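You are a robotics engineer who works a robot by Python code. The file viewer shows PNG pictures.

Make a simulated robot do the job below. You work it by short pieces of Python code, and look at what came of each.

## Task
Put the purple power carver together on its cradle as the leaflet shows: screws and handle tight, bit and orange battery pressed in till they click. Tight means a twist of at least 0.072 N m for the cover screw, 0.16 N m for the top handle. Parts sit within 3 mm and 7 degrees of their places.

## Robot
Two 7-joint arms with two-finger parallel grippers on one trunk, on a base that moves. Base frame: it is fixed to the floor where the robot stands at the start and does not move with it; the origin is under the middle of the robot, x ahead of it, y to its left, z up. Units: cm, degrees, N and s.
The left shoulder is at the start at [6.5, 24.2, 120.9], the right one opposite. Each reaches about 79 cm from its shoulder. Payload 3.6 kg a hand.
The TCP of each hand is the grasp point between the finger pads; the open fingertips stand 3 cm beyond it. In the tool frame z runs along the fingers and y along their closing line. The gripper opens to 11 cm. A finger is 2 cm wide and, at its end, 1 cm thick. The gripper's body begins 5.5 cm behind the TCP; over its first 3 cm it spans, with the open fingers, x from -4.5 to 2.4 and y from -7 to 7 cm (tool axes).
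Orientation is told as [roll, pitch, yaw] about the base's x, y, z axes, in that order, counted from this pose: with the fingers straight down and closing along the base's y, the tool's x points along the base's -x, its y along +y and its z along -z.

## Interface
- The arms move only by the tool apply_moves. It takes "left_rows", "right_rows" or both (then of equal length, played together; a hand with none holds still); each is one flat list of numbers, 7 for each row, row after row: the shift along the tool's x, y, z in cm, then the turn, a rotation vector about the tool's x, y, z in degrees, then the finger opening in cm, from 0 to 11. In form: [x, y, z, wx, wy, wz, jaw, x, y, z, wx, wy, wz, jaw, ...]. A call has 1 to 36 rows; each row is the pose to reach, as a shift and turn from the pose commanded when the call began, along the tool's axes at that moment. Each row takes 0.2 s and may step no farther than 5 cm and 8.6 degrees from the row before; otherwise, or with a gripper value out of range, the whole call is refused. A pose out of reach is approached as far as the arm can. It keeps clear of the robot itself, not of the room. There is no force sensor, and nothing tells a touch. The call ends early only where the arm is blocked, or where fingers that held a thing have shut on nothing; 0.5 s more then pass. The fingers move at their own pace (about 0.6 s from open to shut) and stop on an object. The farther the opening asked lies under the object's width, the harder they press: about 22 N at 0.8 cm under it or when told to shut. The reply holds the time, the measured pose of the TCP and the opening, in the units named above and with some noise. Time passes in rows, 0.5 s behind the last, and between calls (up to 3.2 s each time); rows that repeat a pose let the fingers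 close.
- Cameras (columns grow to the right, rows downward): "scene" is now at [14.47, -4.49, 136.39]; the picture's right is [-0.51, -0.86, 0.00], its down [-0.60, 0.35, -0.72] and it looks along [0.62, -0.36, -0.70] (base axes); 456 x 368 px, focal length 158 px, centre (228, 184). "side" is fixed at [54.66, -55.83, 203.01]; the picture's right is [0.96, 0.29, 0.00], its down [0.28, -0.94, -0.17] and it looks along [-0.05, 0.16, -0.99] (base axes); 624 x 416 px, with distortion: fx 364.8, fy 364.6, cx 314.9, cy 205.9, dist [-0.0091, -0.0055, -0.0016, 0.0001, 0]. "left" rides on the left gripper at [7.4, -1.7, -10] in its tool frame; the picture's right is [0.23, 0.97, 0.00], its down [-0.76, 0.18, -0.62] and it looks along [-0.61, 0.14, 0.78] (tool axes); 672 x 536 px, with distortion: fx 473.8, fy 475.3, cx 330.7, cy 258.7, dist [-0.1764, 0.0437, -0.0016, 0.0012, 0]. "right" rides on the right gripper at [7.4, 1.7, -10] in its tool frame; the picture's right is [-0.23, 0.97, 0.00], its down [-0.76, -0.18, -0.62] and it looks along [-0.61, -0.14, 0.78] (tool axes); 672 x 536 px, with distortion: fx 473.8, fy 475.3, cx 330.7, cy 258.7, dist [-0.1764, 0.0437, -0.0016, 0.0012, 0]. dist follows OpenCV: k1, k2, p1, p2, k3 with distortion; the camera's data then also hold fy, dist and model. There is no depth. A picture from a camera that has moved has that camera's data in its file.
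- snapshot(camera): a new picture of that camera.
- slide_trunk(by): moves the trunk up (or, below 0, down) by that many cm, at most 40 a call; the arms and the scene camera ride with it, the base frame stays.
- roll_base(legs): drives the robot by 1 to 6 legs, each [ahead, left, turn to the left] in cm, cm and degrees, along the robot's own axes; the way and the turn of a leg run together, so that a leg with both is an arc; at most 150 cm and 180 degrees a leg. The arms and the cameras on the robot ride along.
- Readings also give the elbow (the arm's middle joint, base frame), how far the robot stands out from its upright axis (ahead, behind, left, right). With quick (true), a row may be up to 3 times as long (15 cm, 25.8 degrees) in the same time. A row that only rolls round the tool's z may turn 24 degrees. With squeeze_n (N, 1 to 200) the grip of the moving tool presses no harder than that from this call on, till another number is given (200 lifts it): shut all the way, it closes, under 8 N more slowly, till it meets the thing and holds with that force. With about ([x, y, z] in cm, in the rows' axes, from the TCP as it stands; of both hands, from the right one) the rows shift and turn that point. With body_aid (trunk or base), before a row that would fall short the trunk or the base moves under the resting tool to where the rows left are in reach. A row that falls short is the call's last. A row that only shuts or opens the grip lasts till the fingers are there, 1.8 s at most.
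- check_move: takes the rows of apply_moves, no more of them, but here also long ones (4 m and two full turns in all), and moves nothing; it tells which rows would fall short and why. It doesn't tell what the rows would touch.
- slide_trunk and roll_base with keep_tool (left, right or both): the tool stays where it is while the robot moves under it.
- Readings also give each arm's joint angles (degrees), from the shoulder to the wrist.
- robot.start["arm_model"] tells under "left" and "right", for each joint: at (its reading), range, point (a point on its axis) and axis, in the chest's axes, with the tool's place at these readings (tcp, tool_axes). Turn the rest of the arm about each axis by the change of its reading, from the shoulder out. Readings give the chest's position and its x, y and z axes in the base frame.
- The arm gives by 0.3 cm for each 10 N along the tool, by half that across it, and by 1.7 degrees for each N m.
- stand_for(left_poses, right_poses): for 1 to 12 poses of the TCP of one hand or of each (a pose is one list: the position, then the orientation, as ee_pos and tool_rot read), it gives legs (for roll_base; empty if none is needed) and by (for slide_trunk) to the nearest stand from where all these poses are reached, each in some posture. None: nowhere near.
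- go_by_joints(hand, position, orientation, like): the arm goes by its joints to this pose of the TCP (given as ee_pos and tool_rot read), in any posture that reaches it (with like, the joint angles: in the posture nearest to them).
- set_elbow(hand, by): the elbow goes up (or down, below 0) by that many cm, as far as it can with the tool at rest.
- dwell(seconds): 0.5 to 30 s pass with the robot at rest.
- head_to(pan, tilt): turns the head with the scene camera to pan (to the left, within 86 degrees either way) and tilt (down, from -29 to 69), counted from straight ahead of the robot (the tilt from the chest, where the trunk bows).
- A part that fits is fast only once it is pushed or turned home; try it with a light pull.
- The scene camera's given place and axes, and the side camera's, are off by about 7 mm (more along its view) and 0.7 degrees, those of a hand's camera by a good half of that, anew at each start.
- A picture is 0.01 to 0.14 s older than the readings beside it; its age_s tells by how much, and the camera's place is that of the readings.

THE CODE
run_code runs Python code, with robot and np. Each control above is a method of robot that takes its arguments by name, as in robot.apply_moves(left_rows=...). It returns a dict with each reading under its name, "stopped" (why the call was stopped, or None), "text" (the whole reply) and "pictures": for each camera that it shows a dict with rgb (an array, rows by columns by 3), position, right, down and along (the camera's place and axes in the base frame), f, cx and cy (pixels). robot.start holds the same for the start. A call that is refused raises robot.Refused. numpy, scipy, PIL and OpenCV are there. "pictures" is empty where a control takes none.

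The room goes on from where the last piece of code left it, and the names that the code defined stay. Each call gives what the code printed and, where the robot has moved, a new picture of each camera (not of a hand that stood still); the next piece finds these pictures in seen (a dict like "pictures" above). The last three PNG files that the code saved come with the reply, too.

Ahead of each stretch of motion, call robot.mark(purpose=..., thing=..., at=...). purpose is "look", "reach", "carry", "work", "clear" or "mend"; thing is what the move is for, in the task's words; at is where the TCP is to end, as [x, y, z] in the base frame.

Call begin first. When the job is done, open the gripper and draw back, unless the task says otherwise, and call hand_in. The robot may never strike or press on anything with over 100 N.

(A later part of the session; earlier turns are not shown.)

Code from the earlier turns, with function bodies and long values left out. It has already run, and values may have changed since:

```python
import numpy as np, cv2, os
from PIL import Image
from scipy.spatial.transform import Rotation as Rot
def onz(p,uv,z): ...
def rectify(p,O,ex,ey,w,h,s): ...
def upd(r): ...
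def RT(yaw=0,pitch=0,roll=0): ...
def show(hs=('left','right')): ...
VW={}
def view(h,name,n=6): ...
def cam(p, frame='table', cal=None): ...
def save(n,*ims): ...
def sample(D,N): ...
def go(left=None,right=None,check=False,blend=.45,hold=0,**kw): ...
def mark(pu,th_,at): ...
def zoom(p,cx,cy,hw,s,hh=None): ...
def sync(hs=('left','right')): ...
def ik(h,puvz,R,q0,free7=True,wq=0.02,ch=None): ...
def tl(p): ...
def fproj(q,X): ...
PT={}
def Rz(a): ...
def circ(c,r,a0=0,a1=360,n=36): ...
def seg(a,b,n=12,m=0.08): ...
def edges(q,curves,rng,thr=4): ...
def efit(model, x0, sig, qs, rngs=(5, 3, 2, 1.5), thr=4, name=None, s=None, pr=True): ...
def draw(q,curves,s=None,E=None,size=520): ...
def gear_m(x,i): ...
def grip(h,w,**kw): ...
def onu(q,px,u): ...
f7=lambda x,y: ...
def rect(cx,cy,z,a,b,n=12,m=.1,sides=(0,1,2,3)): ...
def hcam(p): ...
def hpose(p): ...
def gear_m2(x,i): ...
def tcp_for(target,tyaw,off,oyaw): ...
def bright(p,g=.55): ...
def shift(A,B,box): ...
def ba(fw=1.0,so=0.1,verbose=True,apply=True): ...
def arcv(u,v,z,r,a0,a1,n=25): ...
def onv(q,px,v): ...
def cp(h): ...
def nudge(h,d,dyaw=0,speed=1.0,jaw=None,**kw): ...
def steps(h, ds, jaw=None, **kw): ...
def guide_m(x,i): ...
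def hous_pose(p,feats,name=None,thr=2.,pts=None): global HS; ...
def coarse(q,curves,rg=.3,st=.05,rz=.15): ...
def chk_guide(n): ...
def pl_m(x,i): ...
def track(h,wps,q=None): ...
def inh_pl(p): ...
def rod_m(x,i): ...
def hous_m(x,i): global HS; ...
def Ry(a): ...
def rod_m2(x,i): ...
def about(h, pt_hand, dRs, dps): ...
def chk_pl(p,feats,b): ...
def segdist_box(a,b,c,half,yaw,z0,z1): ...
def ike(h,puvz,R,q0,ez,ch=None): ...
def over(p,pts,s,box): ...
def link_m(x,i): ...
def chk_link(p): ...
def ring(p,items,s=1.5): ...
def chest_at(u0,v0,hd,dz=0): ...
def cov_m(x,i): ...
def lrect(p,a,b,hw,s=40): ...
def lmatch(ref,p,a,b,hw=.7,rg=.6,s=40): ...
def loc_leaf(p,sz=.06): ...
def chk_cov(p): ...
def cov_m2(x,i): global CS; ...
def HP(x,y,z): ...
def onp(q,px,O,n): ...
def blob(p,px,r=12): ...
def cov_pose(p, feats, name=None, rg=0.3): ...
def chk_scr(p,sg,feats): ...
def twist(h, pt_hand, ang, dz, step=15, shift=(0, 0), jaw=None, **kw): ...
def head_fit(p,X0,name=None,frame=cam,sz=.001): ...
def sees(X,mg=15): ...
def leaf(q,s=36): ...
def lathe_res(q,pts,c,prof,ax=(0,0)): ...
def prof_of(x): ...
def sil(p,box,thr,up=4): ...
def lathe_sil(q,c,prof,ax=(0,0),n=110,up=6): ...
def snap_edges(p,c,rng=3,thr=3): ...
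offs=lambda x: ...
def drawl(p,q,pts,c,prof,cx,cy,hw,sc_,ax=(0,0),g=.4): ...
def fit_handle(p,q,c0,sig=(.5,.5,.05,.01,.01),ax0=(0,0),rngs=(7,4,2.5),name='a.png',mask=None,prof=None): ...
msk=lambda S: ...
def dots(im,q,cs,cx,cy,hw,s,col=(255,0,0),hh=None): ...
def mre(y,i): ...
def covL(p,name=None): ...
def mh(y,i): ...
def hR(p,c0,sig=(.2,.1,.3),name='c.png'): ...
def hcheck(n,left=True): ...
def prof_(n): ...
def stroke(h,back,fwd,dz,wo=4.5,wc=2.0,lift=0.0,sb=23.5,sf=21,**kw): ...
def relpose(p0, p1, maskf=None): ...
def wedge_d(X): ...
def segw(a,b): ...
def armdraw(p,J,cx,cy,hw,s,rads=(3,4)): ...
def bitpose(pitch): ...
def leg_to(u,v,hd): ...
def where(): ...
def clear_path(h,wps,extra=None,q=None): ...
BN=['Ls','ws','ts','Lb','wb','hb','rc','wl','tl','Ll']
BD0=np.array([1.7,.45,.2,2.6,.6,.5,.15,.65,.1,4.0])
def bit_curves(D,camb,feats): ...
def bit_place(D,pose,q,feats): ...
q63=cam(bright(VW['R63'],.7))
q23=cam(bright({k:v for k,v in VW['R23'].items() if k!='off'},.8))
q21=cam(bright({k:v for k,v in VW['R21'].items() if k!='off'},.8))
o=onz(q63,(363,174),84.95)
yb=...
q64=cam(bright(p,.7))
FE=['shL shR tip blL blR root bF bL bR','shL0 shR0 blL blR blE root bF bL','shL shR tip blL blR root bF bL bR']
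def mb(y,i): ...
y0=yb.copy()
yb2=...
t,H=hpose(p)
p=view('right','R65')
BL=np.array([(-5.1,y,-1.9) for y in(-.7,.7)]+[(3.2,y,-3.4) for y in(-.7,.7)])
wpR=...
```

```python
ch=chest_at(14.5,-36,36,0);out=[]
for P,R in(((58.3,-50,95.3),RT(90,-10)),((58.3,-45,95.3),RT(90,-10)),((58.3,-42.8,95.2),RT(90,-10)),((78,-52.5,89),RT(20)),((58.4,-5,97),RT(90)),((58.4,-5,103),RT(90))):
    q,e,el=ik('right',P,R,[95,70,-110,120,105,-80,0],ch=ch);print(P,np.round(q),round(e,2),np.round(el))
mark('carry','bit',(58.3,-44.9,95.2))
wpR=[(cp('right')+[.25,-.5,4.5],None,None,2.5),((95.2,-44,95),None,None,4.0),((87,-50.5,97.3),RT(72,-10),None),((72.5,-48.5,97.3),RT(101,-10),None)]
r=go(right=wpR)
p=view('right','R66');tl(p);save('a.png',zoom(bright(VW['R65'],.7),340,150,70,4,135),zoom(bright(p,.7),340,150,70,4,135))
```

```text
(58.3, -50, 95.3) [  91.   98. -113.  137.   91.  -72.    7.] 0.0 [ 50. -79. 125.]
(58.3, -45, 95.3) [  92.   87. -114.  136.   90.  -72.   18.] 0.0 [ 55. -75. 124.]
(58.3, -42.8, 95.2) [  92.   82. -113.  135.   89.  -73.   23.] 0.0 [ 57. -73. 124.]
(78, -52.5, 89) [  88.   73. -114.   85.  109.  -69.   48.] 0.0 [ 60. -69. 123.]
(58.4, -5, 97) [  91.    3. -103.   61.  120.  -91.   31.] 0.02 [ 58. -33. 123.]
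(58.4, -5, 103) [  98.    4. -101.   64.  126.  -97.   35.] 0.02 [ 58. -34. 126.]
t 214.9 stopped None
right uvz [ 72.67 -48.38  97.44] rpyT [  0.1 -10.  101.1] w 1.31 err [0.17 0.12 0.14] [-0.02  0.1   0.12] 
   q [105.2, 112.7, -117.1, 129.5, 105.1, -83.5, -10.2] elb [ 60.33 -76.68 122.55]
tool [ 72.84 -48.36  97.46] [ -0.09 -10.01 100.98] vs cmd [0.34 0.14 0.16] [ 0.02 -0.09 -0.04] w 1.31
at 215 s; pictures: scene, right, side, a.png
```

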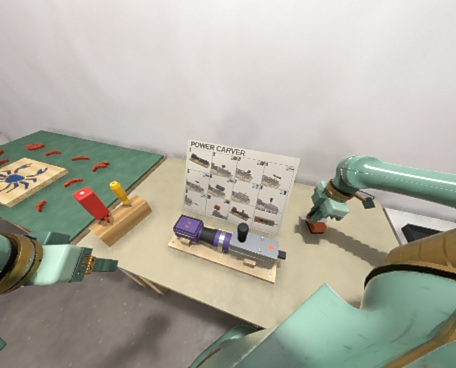

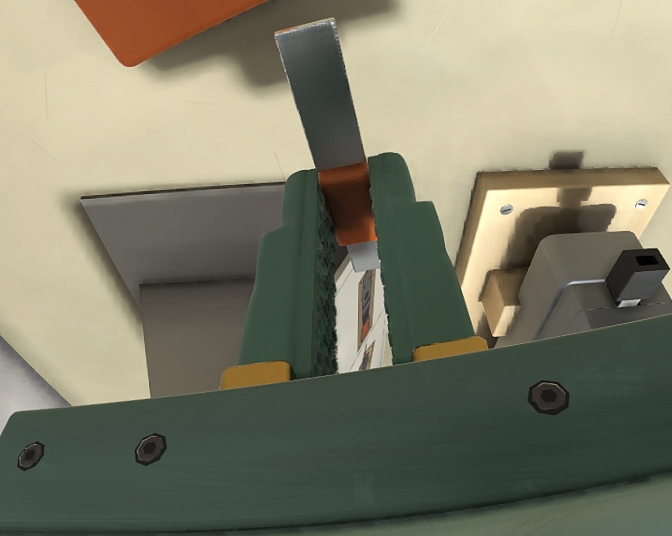

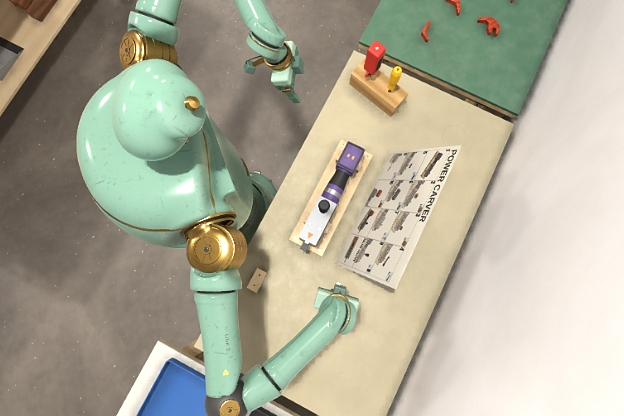

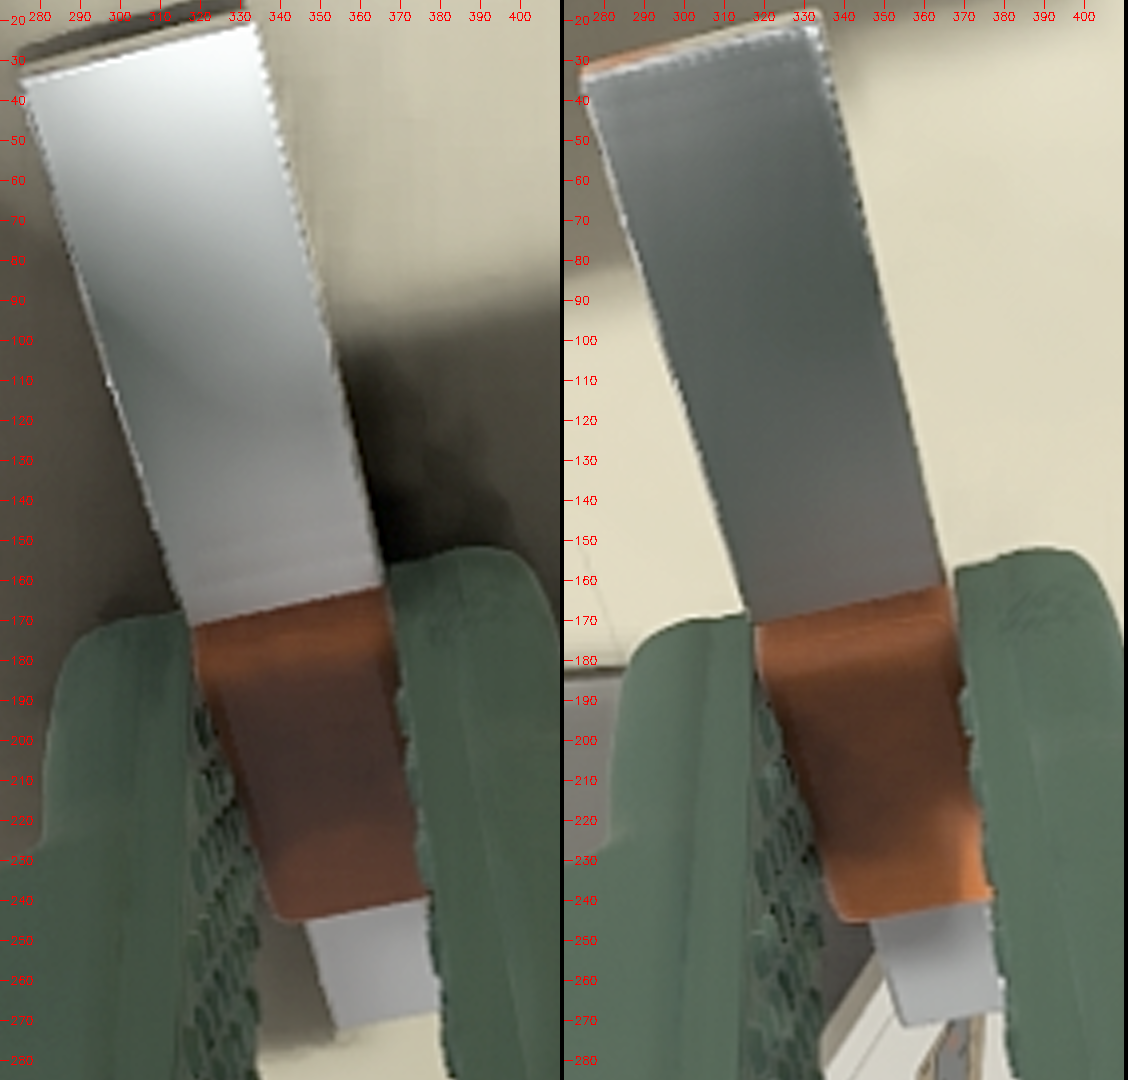

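```python
lg=leg_to(16,-35,30.5);print(lg)
r=upd(robot.roll_base(legs=[lg],keep_tool='right'));print(r['stopped']);sync();show();where()
wpR=[((61.5,-50,96),RT(91,-10),None,4.0),((58.25,-47.2,95.3),RT(90,-10),None,2.5)]
go(right=wpR+[((58.25,-42.8,95.2),None,None)],check=True)
```

```text
[-2.46, 6.35, -18.8]
None
t 218.4 stopped None
left uvz [ 41.56  -4.36 109.44] rpyT [ -0.2 -17.9   1.7] w 8.0 err [-0.08 -0.07 -0.15] [ 0.04  0.08 -0.1 ] 
   q [130.1, 41.2, -123.2, 135.9, -113.1, 67.0, -134.0] elb [ 17.88  15.57 138.67]
right uvz [ 72.74 -48.46  97.44] rpyT [  0.1  -9.9 100.8] w 1.31 err [ 0.05 -0.01 -0.  ] [ 0.09 -0.04  0.03] 
   q [104.1, 75.0, -117.9, 104.1, 115.8, -74.9, -23.7] elb [ 56.91 -73.4  125.59]
base [ 16.35 -35.21   0.  ] 30.0 chest z 125.68
8 rows: every row is in reach
at 218 s; pictures: scene, left, side
```

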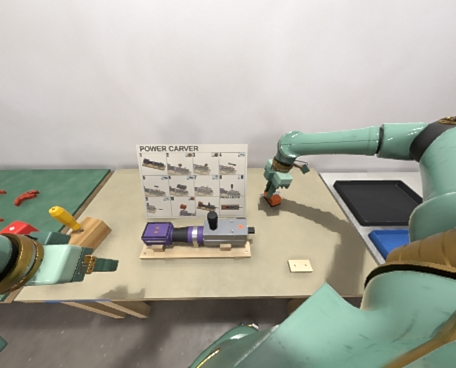

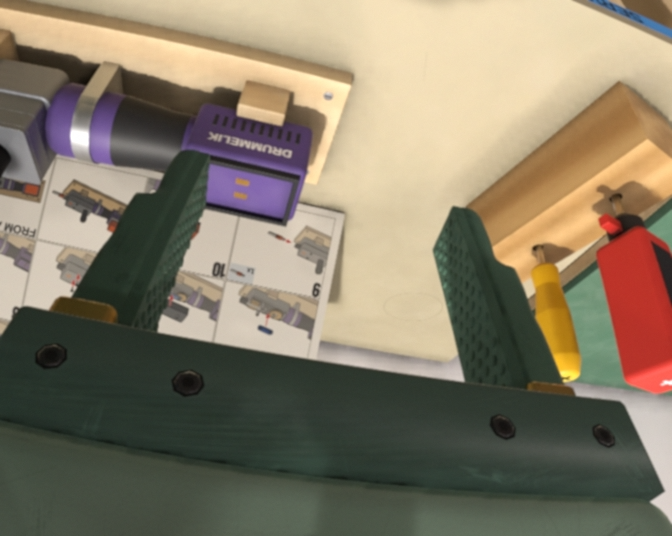

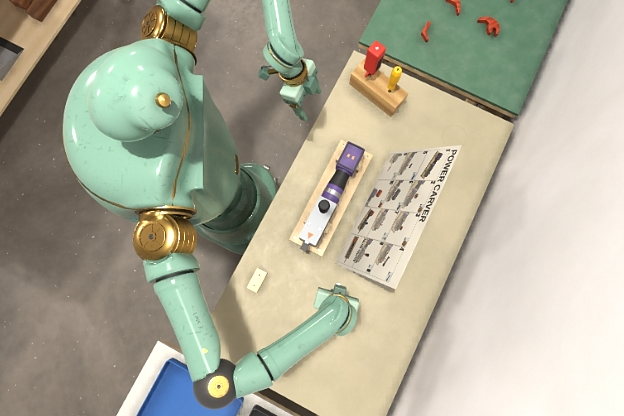

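```python
p=view('right','R67',10)
save('a.png',zoom(bright(VW['R61'],.45),315,160,45,10),zoom(bright(p,.45),632,272,40,11))
print(sees([58.3,-41.06,92.4]))
for k in('R61','R67','R53'):
    q=cam({a:b for a,b in VW[k].items() if a!='off'});print(k,[fproj(q,PT[n]).round(1).tolist() for n in('cs1','cs2','cr1','cr2')])
```

```text
[('R0', [306, 255], 48.5), ('R2', [368, 397], 24.5), ('R7', [152, 106], 21.6), ('R8', [19, 289], 21.6), ('R9', [18, 289], 21.7), ('R10', [22, 295], 21.6), ('R11', [19, 305], 21.0), ('R13', [71, 243], 23.4), ('R16', [304, 17], 13.2), ('R18', [305, 17], 12.6), ('R19', [306, 19], 12.0), ('R20', [320, 19], 16.8), ('L6', [322, 196], 18.6), ('L7', [321, 215], 17.5), ('L8', [320, 237], 16.1), ('L9', [319, 232], 16.4), ('L10', [319, 289], 27.4), ('R26', [76, 299], 31.7), ('L21', [613, 408], 73.4), ('R27', [390, 306], 24.2), ('R28', [388, 351], 22.1), ('R29', [393, 369], 21.6), ('L22', [613, 408], 73.4), ('R30', [397, 385], 21.1), ('L23', [613, 408], 73.4), ('R31', [392, 296], 24.3), ('L24', [380, 498], 76.7), ('L27', [381, 506], 76.1), ('R36', [343, 289], 22.7), ('R37', [341, 296], 22.3), ('R38', [344, 307], 21.8), ('R39', [342, 315], 21.7), ('R42', [23, 468], 25.3), ('R44', [523, 192], 21.1), ('R45', [530, 204], 20.7), ('R46', [536, 213], 20.1), ('R48', [288, 91], 19.2), ('L28', [301, 149], 37.3), ('R49', [287, 94], 19.2), ('L29', [298, 157], 35.3), ('R50', [286, 94], 19.2), ('L30', [296, 161], 34.6), ('R51', [286, 94], 19.3), ('L31', [346, 162], 35.5), ('R52', [290, 92], 19.2), ('L32', [381, 506], 76.0), ('R53', [285, 92], 19.2), ('L_put2', [382, 494], 76.8), ('L36', [260, 314], 30.6), ('R54', [306, 152], 20.5), ('L37', [256, 331], 29.4), ('R55', [306, 153], 20.5), ('L38', [254, 339], 29.2), ('R56', [304, 153], 20.5), ('L39', [145, 288], 27.9), ('R57',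 [303, 153], 20.5), ('L40', [145, 296], 27.7), ('R58', [304, 153], 20.4), ('L41', [145, 296], 27.7), ('R59', [304, 154], 20.5), ('L42', [141, 291], 27.6), ('R60', [305, 154], 20.4), ('L43', [144, 293], 27.7), ('R61', [305, 154], 20.4), ('L44', [205, 71], 31.3), ('R66', [650, 260], 25.6), ('R67', [646, 261], 25.6)]
R61 [[398.6, 61.6], [254.5, 129.0], [414.9, 26.5], [218.9, 122.2]]
R67 [[640.6, 205.3], [505.8, 211.5], [669.5, 185.1], [486.3, 192.4]]
R53 [[390.0, 7.2], [237.9, 83.2], [406.9, -32.6], [200.1, 75.5]]
at 218 s; pictures: a.png
```

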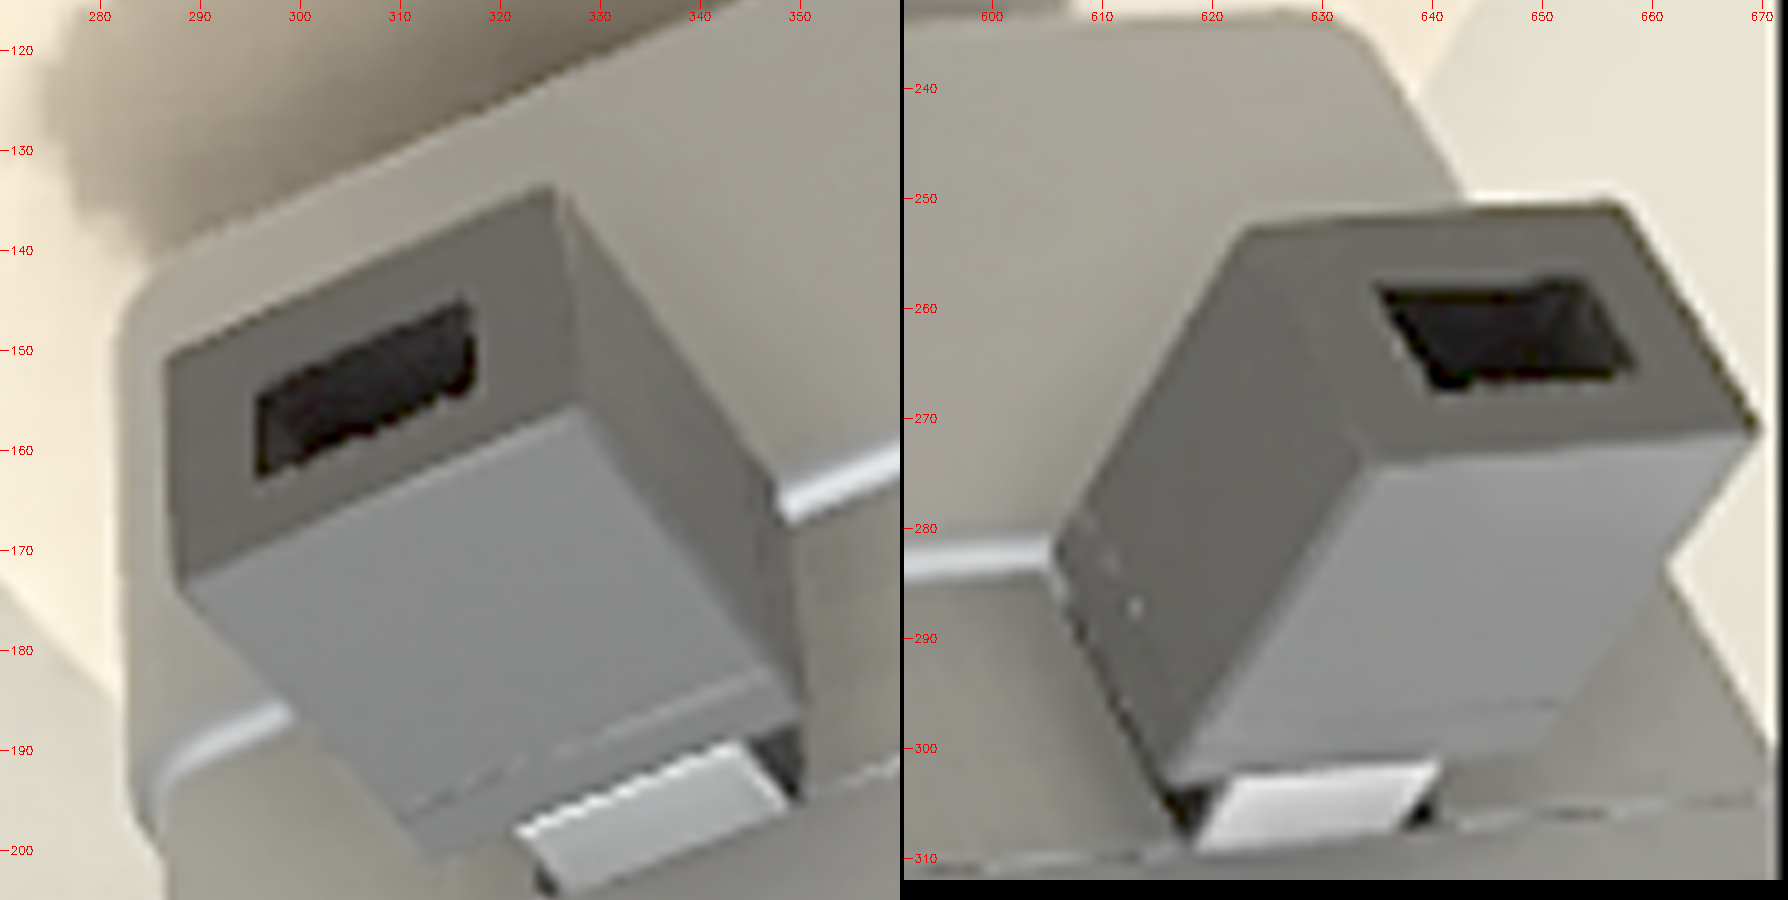

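```python
def nf(k,g=.55): return cam(bright({a:b for a,b in VW[k].items() if a!='off'},g))
# G: socket centre u,v,z ; head half w,h ; socket half w,h ; cradle centre u, front v, top z, half w ; screw half gap, v, z, r
def nose_curves(G,feats):
    u,v,z,hw,hh,sw,sh,cu,cv_,cz,cw,sg_,sv,sz,sr=G;F={}
    for n,a,b in(('h',hw,hh),('s',sw,sh)):
        F[n+'T']=seg((u-a,v,z+b),(u+a,v,z+b),12,.12);F[n+'B']=seg((u-a,v,z-b),(u+a,v,z-b),12,.12)
        F[n+'N']=seg((u-a,v,z-b),(u-a,v,z+b),6,.2);F[n+'F']=seg((u+a,v,z-b),(u+a,v,z+b),6,.2)
        F[n+'Tc']=seg((u-.2,v,z+b),(u+.48,v,z+b),10,.0);F[n+'Bc']=seg((u-.2,v,z-b),(u+.48,v,z-b),10,.0)
    F['tN']=seg((u-hw,v,z+hh),(u-hw,v+2,z+hh),10);F['tF']=seg((u+hw,v,z+hh),(u+hw,v+1,z+hh),6);F['bN']=seg((u-hw,v,z-hh),(u-hw,v+2,z-hh),10);F['bF']=seg((u+hw,v,z-hh),(u+hw,v+2,z-hh),10)
    F['cF']=seg((cu-cw,cv_,cz),(cu+cw,cv_,cz),24,.04);F['cN']=seg((cu-cw,cv_,cz),(cu-cw,cv_+7,cz),20);F['cR']=seg((cu+cw,cv_,cz),(cu+cw,cv_+5,cz),20)
    F['s1']=circ((cu-sg_,sv,sz),sr,n=18);F['s2']=circ((cu+sg_,sv,sz),sr,n=18)
    return [F[k] for k in feats.split()]
G0=np.array([58.3,-41.06,92.4,1,.6,.55,.24,58.32,-39.82,85.62,6,4.5,-38.36,85.7,.38])
KS=['R61','R67','R53'];qs=[nf(k) for k in KS]
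FN=['hT hB hF sT sB sN sF tN tF bN cF cN cR s1 s2','hT hB hN sT sB sN sF tN tF bF cF s1 s2','hT hB hF sT sB sN sF tN tF bN cN cR s2']
def mn(y,i): return [c+np.r_[0,0,0,y[15:]].reshape(-1,3)[i] for c in nose_curves(y[:15],FN[i])]
y0=np.r_[G0,np.zeros(6)];o=[coarse(qs[i],mn(y0,i),rg=.25) for i in range(3)];print(o)
y0[:3]+=o[0];y0[7:10]+=o[0];y0[12:14]+=o[0][1:];y0[15:]=np.r_[o[1]-o[0],o[2]-o[0]]
yn=efit(mn,y0,[.2,.2,.2,.03,.03,.05,.05,.2,.2,.2,.02,.01,.2,.2,.05]+[.2]*6,qs,rngs=(3,2,1.5),thr=2,name='a.png',s=3)
GN=yn[:15].copy()
```

```text
[array([-0.  ,  0.15, -0.15]), array([-0.  , -0.  ,  0.07]), array([-0.05,  0.2 , -0.15])]
fit [58.31, -40.891, 92.24, 0.986, 0.684, 0.542, 0.274, 58.32, -39.719, 85.466, 5.982, 4.503, -38.232, 85.574, 0.407, -0.14, -0.002, 0.084, -0.085, 0.017, 0.034] 
  +- [0.015, 0.03, 0.033, 0.005, 0.005, 0.006, 0.008, 0.014, 0.032, 0.045, 0.013, 0.008, 0.032, 0.042, 0.005, 0.048, 0.041, 0.041, 0.011, 0.022, 0.028] med px 0.2 n 508
at 218 s; pictures: none, as the robot has not moved
```

```python
def bittop(k,z=84.0,g=.6,s=110):
    q=nf(k,g);ex=Rz(57.45)[:,0];ey=-Rz(57.45)[:,1];O=np.array([96.35,-33.26,z])-7.5*ex-2.2*ey
    im=rectify(q,O,ex,ey,11,4.4,s).copy();c=(q['position']-[96.35,-33.26,z])@Rz(57.45)
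    for t in np.arange(-2,2.1,.5): cv2.line(im,(0,int((2.2-t)*s)),(14,int((2.2-t)*s)),(255,0,0),1);cv2.putText(im,'%g'%t,(16,int((2.2-t)*s)+4),0,.4,(255,0,0),1)
    for t in range(-7,4): cv2.line(im,(int((7.5+t)*s),0),(int((7.5+t)*s),10),(255,0,0),1);cv2.putText(im,'%g'%t,(int((7.5+t)*s)-6,24),0,.4,(255,0,0),1)
    print(k,'cam in bit frame',c);return im
Image.fromarray(np.vstack([bittop('R23'),bittop('R61'),bittop('R21')])).save('a.png')
Image.fromarray(np.vstack([bittop('R64'),bittop('R63'),bittop('R54')])).save('b.png')
```

```text
R23 cam in bit frame [-22.91  -7.46  20.26]
R61 cam in bit frame [-41.57  26.41  22.68]
R21 cam in bit frame [-40.69   9.65  32.35]
R64 cam in bit frame [-10.87   1.08  11.19]
R63 cam in bit frame [-10.83   0.75  14.39]
R54 cam in bit frame [-41.57  26.38  22.74]
at 218 s; pictures: a.png, b.png
```

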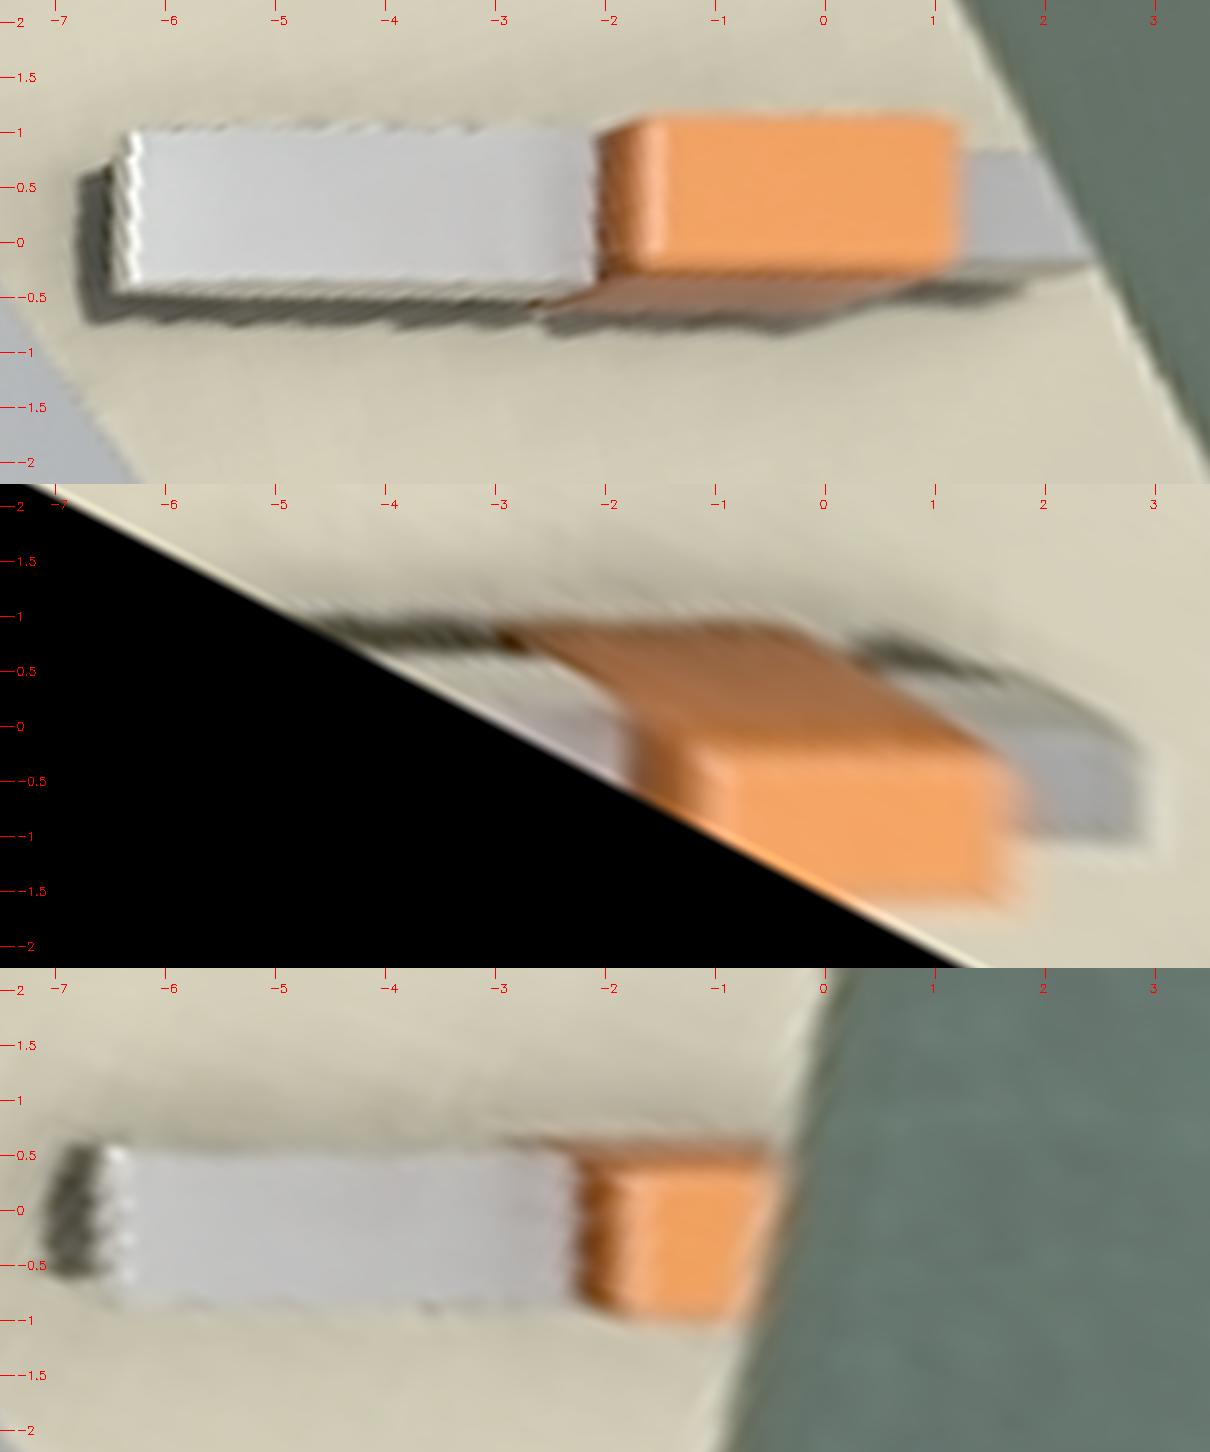

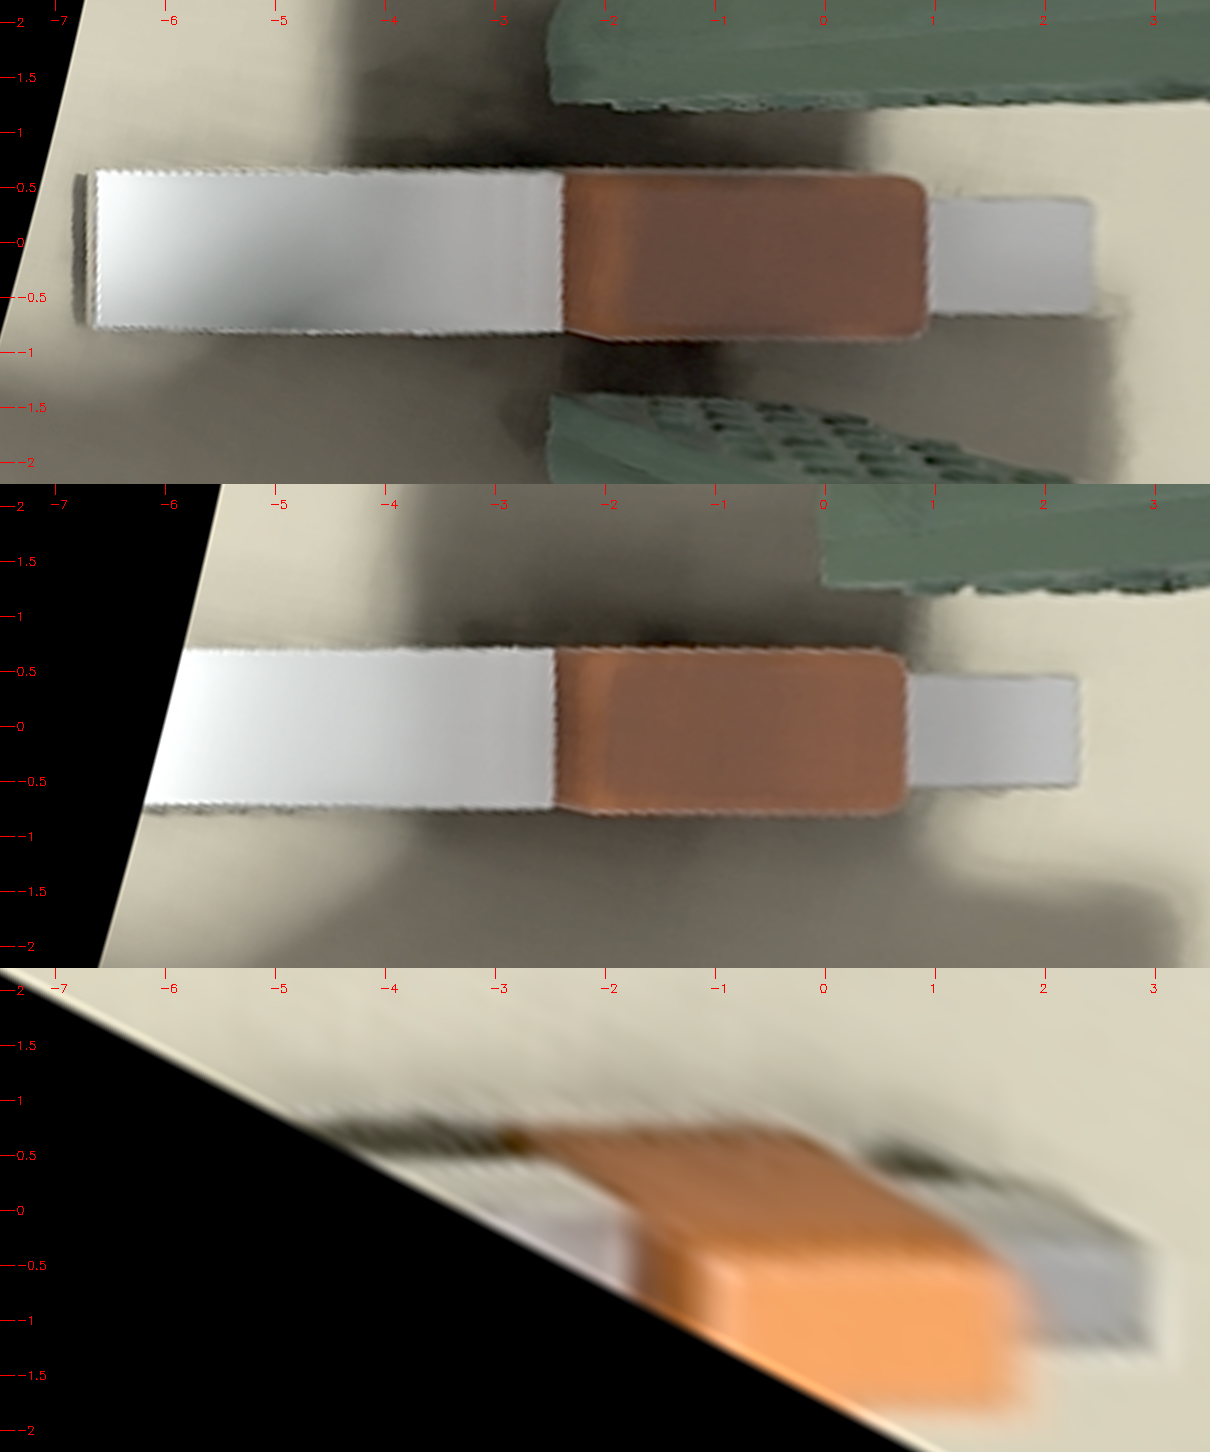

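```python
def bit_curves(D,camb,feats):
    Ls,ws,ts,Lb,wb,hb,rc,wl,tl_,Ll,te=D;F={};zb=lambda d:tl_+(te-tl_)*d/Ll
    F['shL']=seg((.5,ws,ts),(Ls,ws,ts),10);F['shR']=seg((.5,-ws,ts),(Ls,-ws,ts),10);F['tip']=seg((Ls,-ws,ts),(Ls,ws,ts),12,.12);F['tipc']=seg((Ls,-.4,ts),(Ls,.3,ts),10,0)
    F['shL0']=seg((.5,ws,ts),(.9,ws,ts),4);F['shRb']=seg((.45,-ws,-ts),(1.3,-ws,-ts),4);F['shR1']=seg((.9,-ws,ts),(Ls,-ws,ts),5);F['shLb']=seg((.4,ws,-ts),(Ls,ws,-ts),5)
    F['blL']=seg((-Lb-2.6,wl,zb(2.6)),(-Lb-.1,wl,zb(.1)),16);F['blR']=seg((-Lb-2.6,-wl,zb(2.6)),(-Lb-.1,-wl,zb(.1)),16);F['blE']=seg((-Lb-Ll,-wl,te),(-Lb-Ll,wl,te),8)
    F['root']=seg((-Lb,-.42,tl_),(-Lb,.42,tl_),10)
    def tang(c2,cam2,sgn):
        d=c2-cam2;d/=np.linalg.norm(d);n=np.array([-d[1],d[0]]);n*=np.sign(n[0])*sgn;return c2+rc*n
    a=tang(np.array([-rc,hb-rc]),camb[[0,2]],1);F['bF']=seg((a[0],-.4,a[1]),(a[0],.4,a[1]),10)
    for k,s in(('bL',1),('bR',-1)):
        a=tang(np.array([s*(wb-rc),(hb-rc)*(1 if s*camb[1]<wb+.1 else -1)]),camb[[1,2]],s);F[k]=seg((-Lb+.3,a[0],a[1]),(-.3,a[0],a[1]),12);F[k+'1']=seg((-1.3,a[0],a[1]),(-.3,a[0],a[1]),6)
    return [F[k] for k in feats.split()]
KS=['R64','R63','R23','R61','R54'];qs=[nf(k,.75) for k in KS]
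FE=['shL shR tip blL blR blE root bF bL bR','shL shR tip blL blR root bF bL bR','shL0 blL blR blE root bF bL bR','bL bR1 bF tip shR1 shLb root','bL bR1 bF tip shR1 shLb root']
def mb(y,i): return bit_place(y[3:14],np.r_[y[0],y[1],84+y[8],y[2],0]+np.r_[y[14:].reshape(-1,3)[i],0,0],qs[i],FE[i])
y0=np.r_[96.3,-33.33,57.45, 1.7,.5,.225,2.8,.7,.58,.15,.7,.22,4.0,.08,np.zeros(15)]
for i in range(5): y0[14+3*i:17+3*i]=coarse(qs[i],mb(y0,i),rz=.001,rg=.4)
print(y0[14:])
yb3=efit(mb,y0,[.3,.3,2, .2,.02,.04,.2,.02,.08,.05,.02,.06,.2,.05]+[.1,.1,.07]*2+[.15,.15,.1]+[.3,.3,.1]*2,qs,rngs=(2.5,2,1.5),thr=2,name='a.png',s=4)
print(dict(zip(BN+['te'],yb3[3:14].round(3).tolist())));BD=yb3[3:14].copy()
t,H=hpose(VW['R64']);o64=(np.r_[yb3[:2],84+BD[5]]+yb3[14:17]-t)@H;print('origin in hand at R64',o64)
def bit_in_hand(p,x0,sig=(.15,.1,.04,1,.3),feats='shR tipc blL blR blE root bF',name=None,rngs=(3,2,1.5)):
    q=hcam(bright(p,.75));return efit(lambda y,i:bit_place(BD,y,q,feats),x0,sig,[q],rngs=rngs,thr=2,name=name,s=4)
b64=bit_in_hand(VW['R64'],np.r_[o64,.2,10]);b67=bit_in_hand(VW['R67'],b64+[0,0,.04,0,0],name='b.png')
```

```text
[-0.05 -0.1  -0.   -0.05 -0.05 -0.    0.05 -0.05 -0.   -0.4   0.05 -0.   -0.35 -0.1  -0.  ]
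fit [96.334, -33.287, 57.292, 1.704, 0.504, 0.203, 2.786, 0.706, 0.559, 0.159, 0.698, 0.149, 4.014, 0.048, -0.035, -0.102, -0.015, -0.035, -0.043, 0.006, -0.028, -0.039, 0.049, -0.399, -0.008, -0.03, -0.272, -0.093, 0.01] 
  +- [0.066, 0.072, 0.059, 0.024, 0.005, 0.017, 0.028, 0.005, 0.024, 0.039, 0.004, 0.029, 0.035, 0.038, 0.061, 0.062, 0.037, 0.062, 0.063, 0.05, 0.062, 0.084, 0.068, 0.165, 0.101, 0.08, 0.164, 0.1, 0.08] med px 0.13 n 442
{'Ls': 1.704, 'ws': 0.504, 'ts': 0.203, 'Lb': 2.786, 'wb': 0.706, 'hb': 0.559, 'rc': 0.159, 'wl': 0.698, 'tl': 0.149, 'Ll': 4.014, 'te': 0.048}
origin in hand at R64 [ 1.5   0.01 -2.99]
fit [1.493, 0.017, -2.982, 0.113, 10.12] 
  +- [0.012, 0.006, 0.017, 0.087, 0.18] med px 0.12 n 85
fit [1.52, -0.014, -2.962, 0.041, 9.851] 
  +- [0.012, 0.006, 0.017, 0.094, 0.183] med px 0.2 n 84
at 218 s; pictures: a.png, b.png
```

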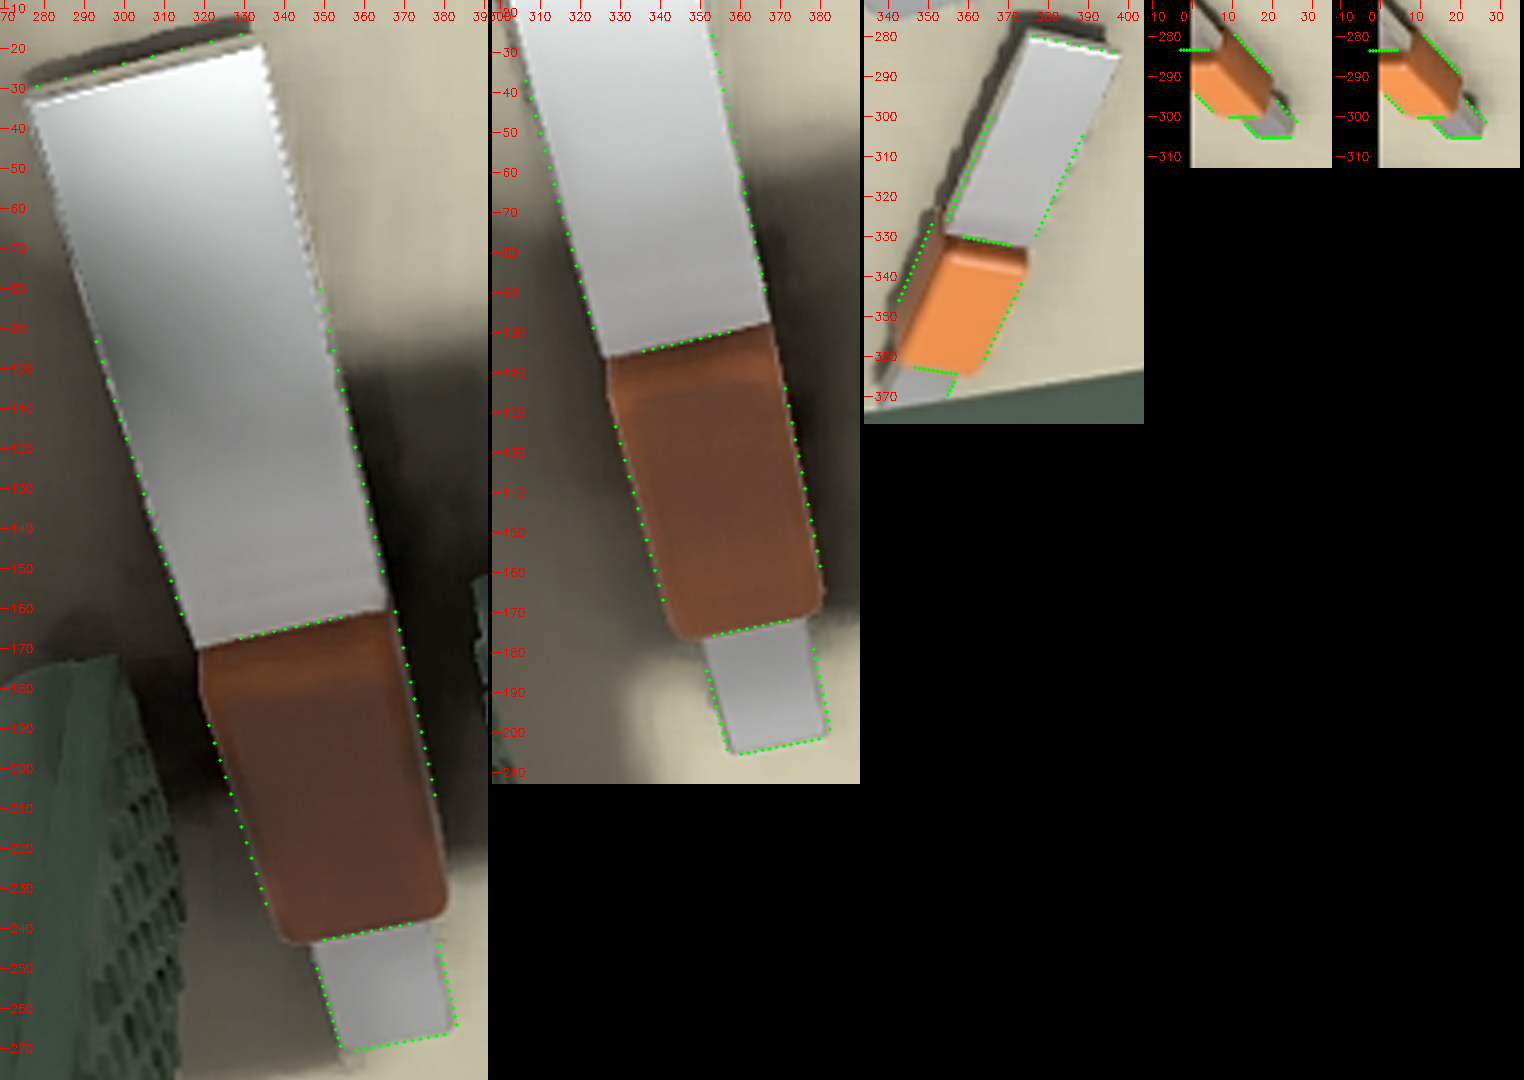

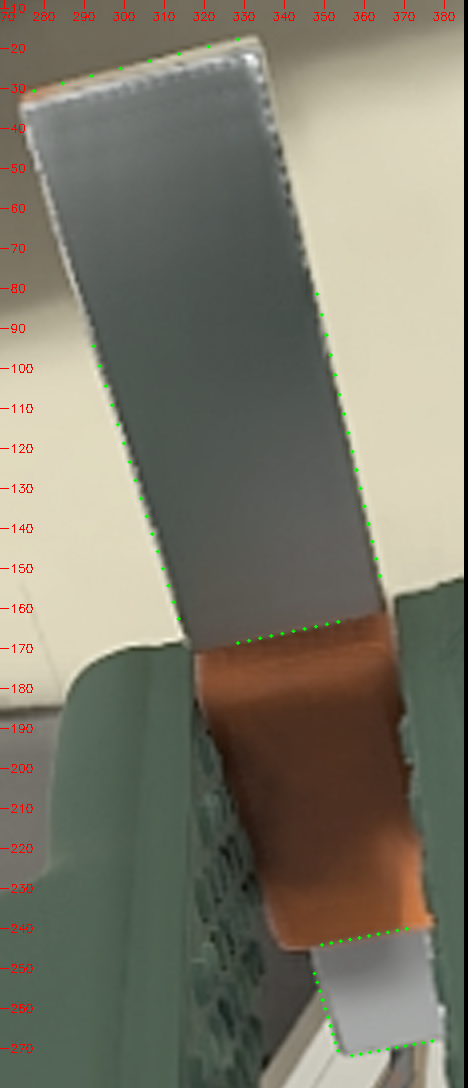

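```python
wpR=[((60,-49.2,95.6),RT(90.5,-10),None,4.0),((58.2,-46.1,95.0),RT(89.8,-10),None,1.8)]
r=go(right=wpR)
def bit_check(name,feats='hTc hBc sTc sBc cF cN cR s1 s2',rg=.25,fitbit=True,img='a.png'):
    global bh
    p=view('right',name,10);tl(p);q=nf(name)
    m=lambda y,i:[c+y for c in nose_curves(GN,feats)]
    y0=coarse(q,m(np.zeros(3),0),rg=rg,rz=.225);y=efit(m,y0,[.2]*3,[q],rngs=(2.5,2,1.5),thr=2,name='b.png',s=2.5)
    if fitbit: bh=bit_in_hand(p,bh,sig=(.1,.05,.02,.5,.5),feats=fitbit if isinstance(fitbit,str) else 'shR tipc blL blR blE root bF')
    t,H=hpose(p);Rb=Rz(bh[3])@Rot.from_rotvec([0,np.radians(bh[4]),0]).as_matrix();ax=H@Rb[:,0];tip=t+H@bh[:3]+ax*BD[0]
    print('>> tip - socket',np.round(tip-GN[:3]-y,3).tolist(),'axis yaw %.2f rise %.2f'%(np.degrees(np.arctan2(ax[1],ax[0])),np.degrees(ax[2])))
    save(img,zoom(bright(p,.5),365,280,55,8));return tip-GN[:3]-y
bh=b67.copy();d=bit_check('R68')
```

```text
t 220.2 stopped None
right uvz [ 58.18 -46.03  94.92] rpyT [ -0.2 -10.   90.2] w 1.31 err [-0.02  0.07 -0.08] [ 0.   -0.2   0.37] 
   q [97.4, 81.4, -120.3, 135.6, 89.0, -71.0, 17.3] elb [ 54.39 -75.8  124.38]
tool [ 58.2  -46.01  95.06] [ -0.24 -10.07  90.23] vs cmd [-0.    0.09  0.06] [ 0.07 -0.23  0.39] w 1.31
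fit [-0.076, -0.031, 0.141] 
  +- [0.006, 0.021, 0.019] med px 0.28 n 109
fit [1.521, -0.017, -2.973, 0.011, 9.809] 
  +- [0.011, 0.005, 0.015, 0.092, 0.19] med px 0.2 n 85
>> tip - socket [-0.024, -1.371, 0.031] axis yaw 90.20 rise 0.26
at 220 s; pictures: scene, right, side, b.png, a.png
```

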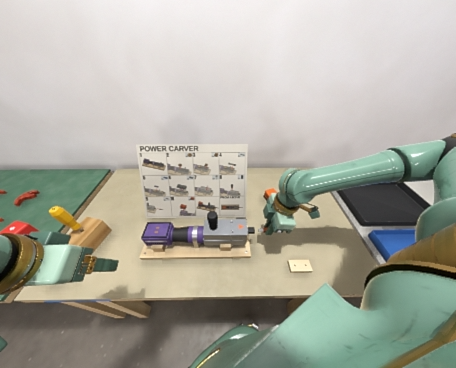

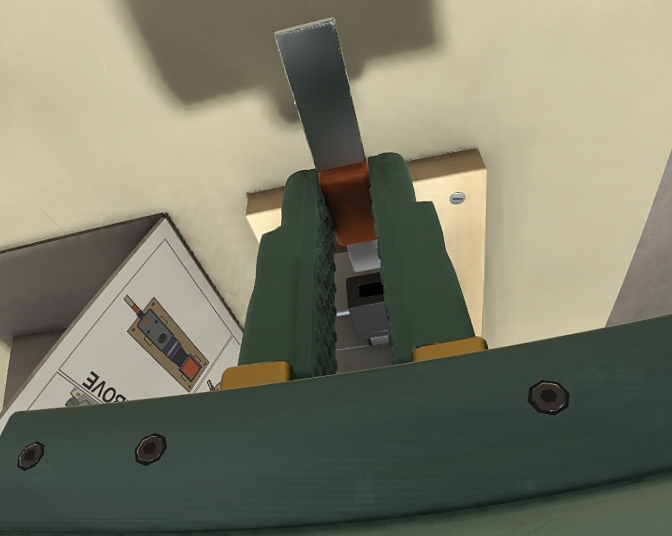

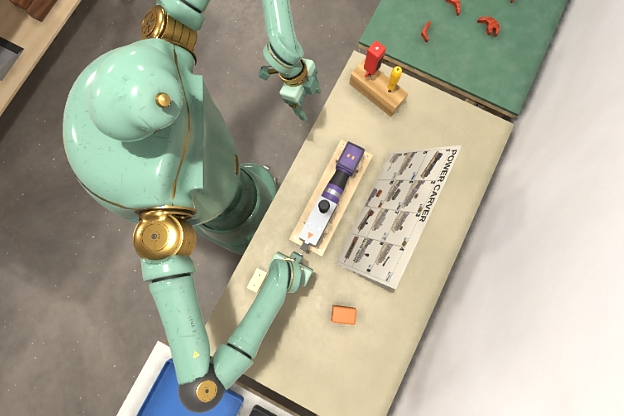

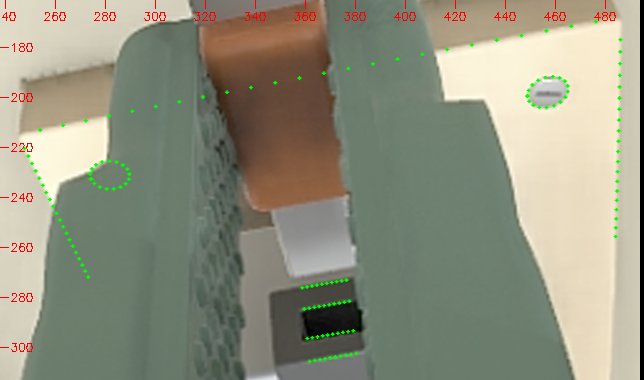

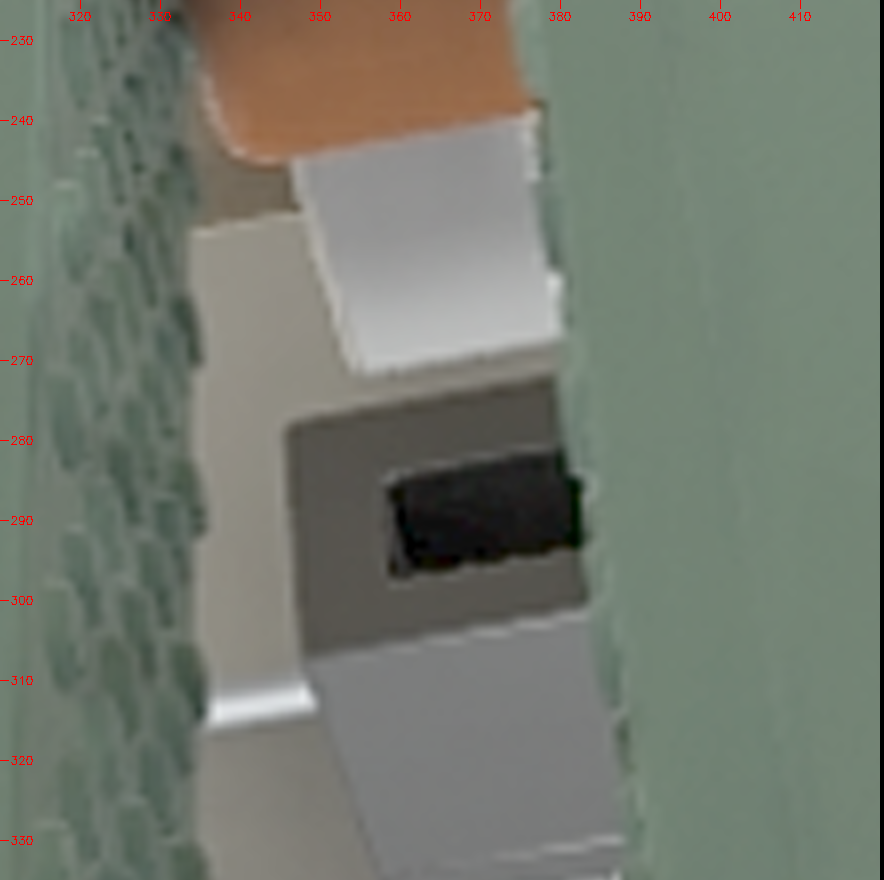

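```python
_nc=nose_curves
def nose_curves(G,feats):
    cu,cv_,cz,cw=G[7:11];X={'cF1':seg((cu-cw+.3,cv_,cz),(cu-3,cv_,cz),12,0),'cF2':seg((cu+4.9,cv_,cz),(cu+cw-.2,cv_,cz),6,0),'cR1':seg((cu+cw,cv_+.2,cz),(cu+cw,cv_+1.1,cz),6,0)}
    return [X[k] if k in X else _nc(G,k)[0] for k in feats.split()]
FN1='hTc hBc sTc sBc hF sF tF cF1 cF2 cN cR1 s1'
d=bit_check('R68',FN1)
r=steps('right',[(-d[0]*.4,.6,-d[2]*.4),(-d[0]*.7,-d[1]-.22,-d[2]*.7)])
d=bit_check('R69','hTc sTc hF tF cF1 cN s1')
```

```text
tool [ 58.2  -46.01  95.06] [ -0.24 -10.07  90.23] vs cmd [-0.    0.09  0.06] [ 0.07 -0.23  0.39] w 1.31
fit [-0.072, -0.047, 0.154] 
  +- [0.005, 0.018, 0.017] med px 0.25 n 123
fit [1.525, -0.017, -2.979, 0.012, 9.752] 
  +- [0.011, 0.005, 0.015, 0.091, 0.191] med px 0.21 n 85
>> tip - socket [-0.027, -1.35, 0.013] axis yaw 90.20 rise 0.31
t 220.9 stopped None
right uvz [ 58.36 -45.    94.84] rpyT [-0.2 -9.9 90.2] w 1.31 err [ 0.15 -0.03 -0.15] [-0.1  -0.2   0.37] 
   q [97.0, 78.9, -120.0, 135.0, 88.7, -70.7, 19.3] elb [ 55.45 -75.33 124.47]
tool [ 58.26 -44.9   94.89] [ -0.24 -10.04  90.32] vs cmd [ 0.04  0.07 -0.1 ] [ 0.04 -0.23  0.48] w 1.31
fit [-0.076, 0.029, 0.129] 
  +- [0.006, 0.022, 0.024] med px 0.2 n 85
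fit [1.534, -0.017, -2.984, 0.072, 9.558] 
  +- [0.011, 0.006, 0.015, 0.093, 0.185] med px 0.15 n 85
>> tip - socket [0.031, -0.305, -0.134] axis yaw 90.35 rise 0.48
at 221 s; pictures: scene, right, side, b.png, a.png
```

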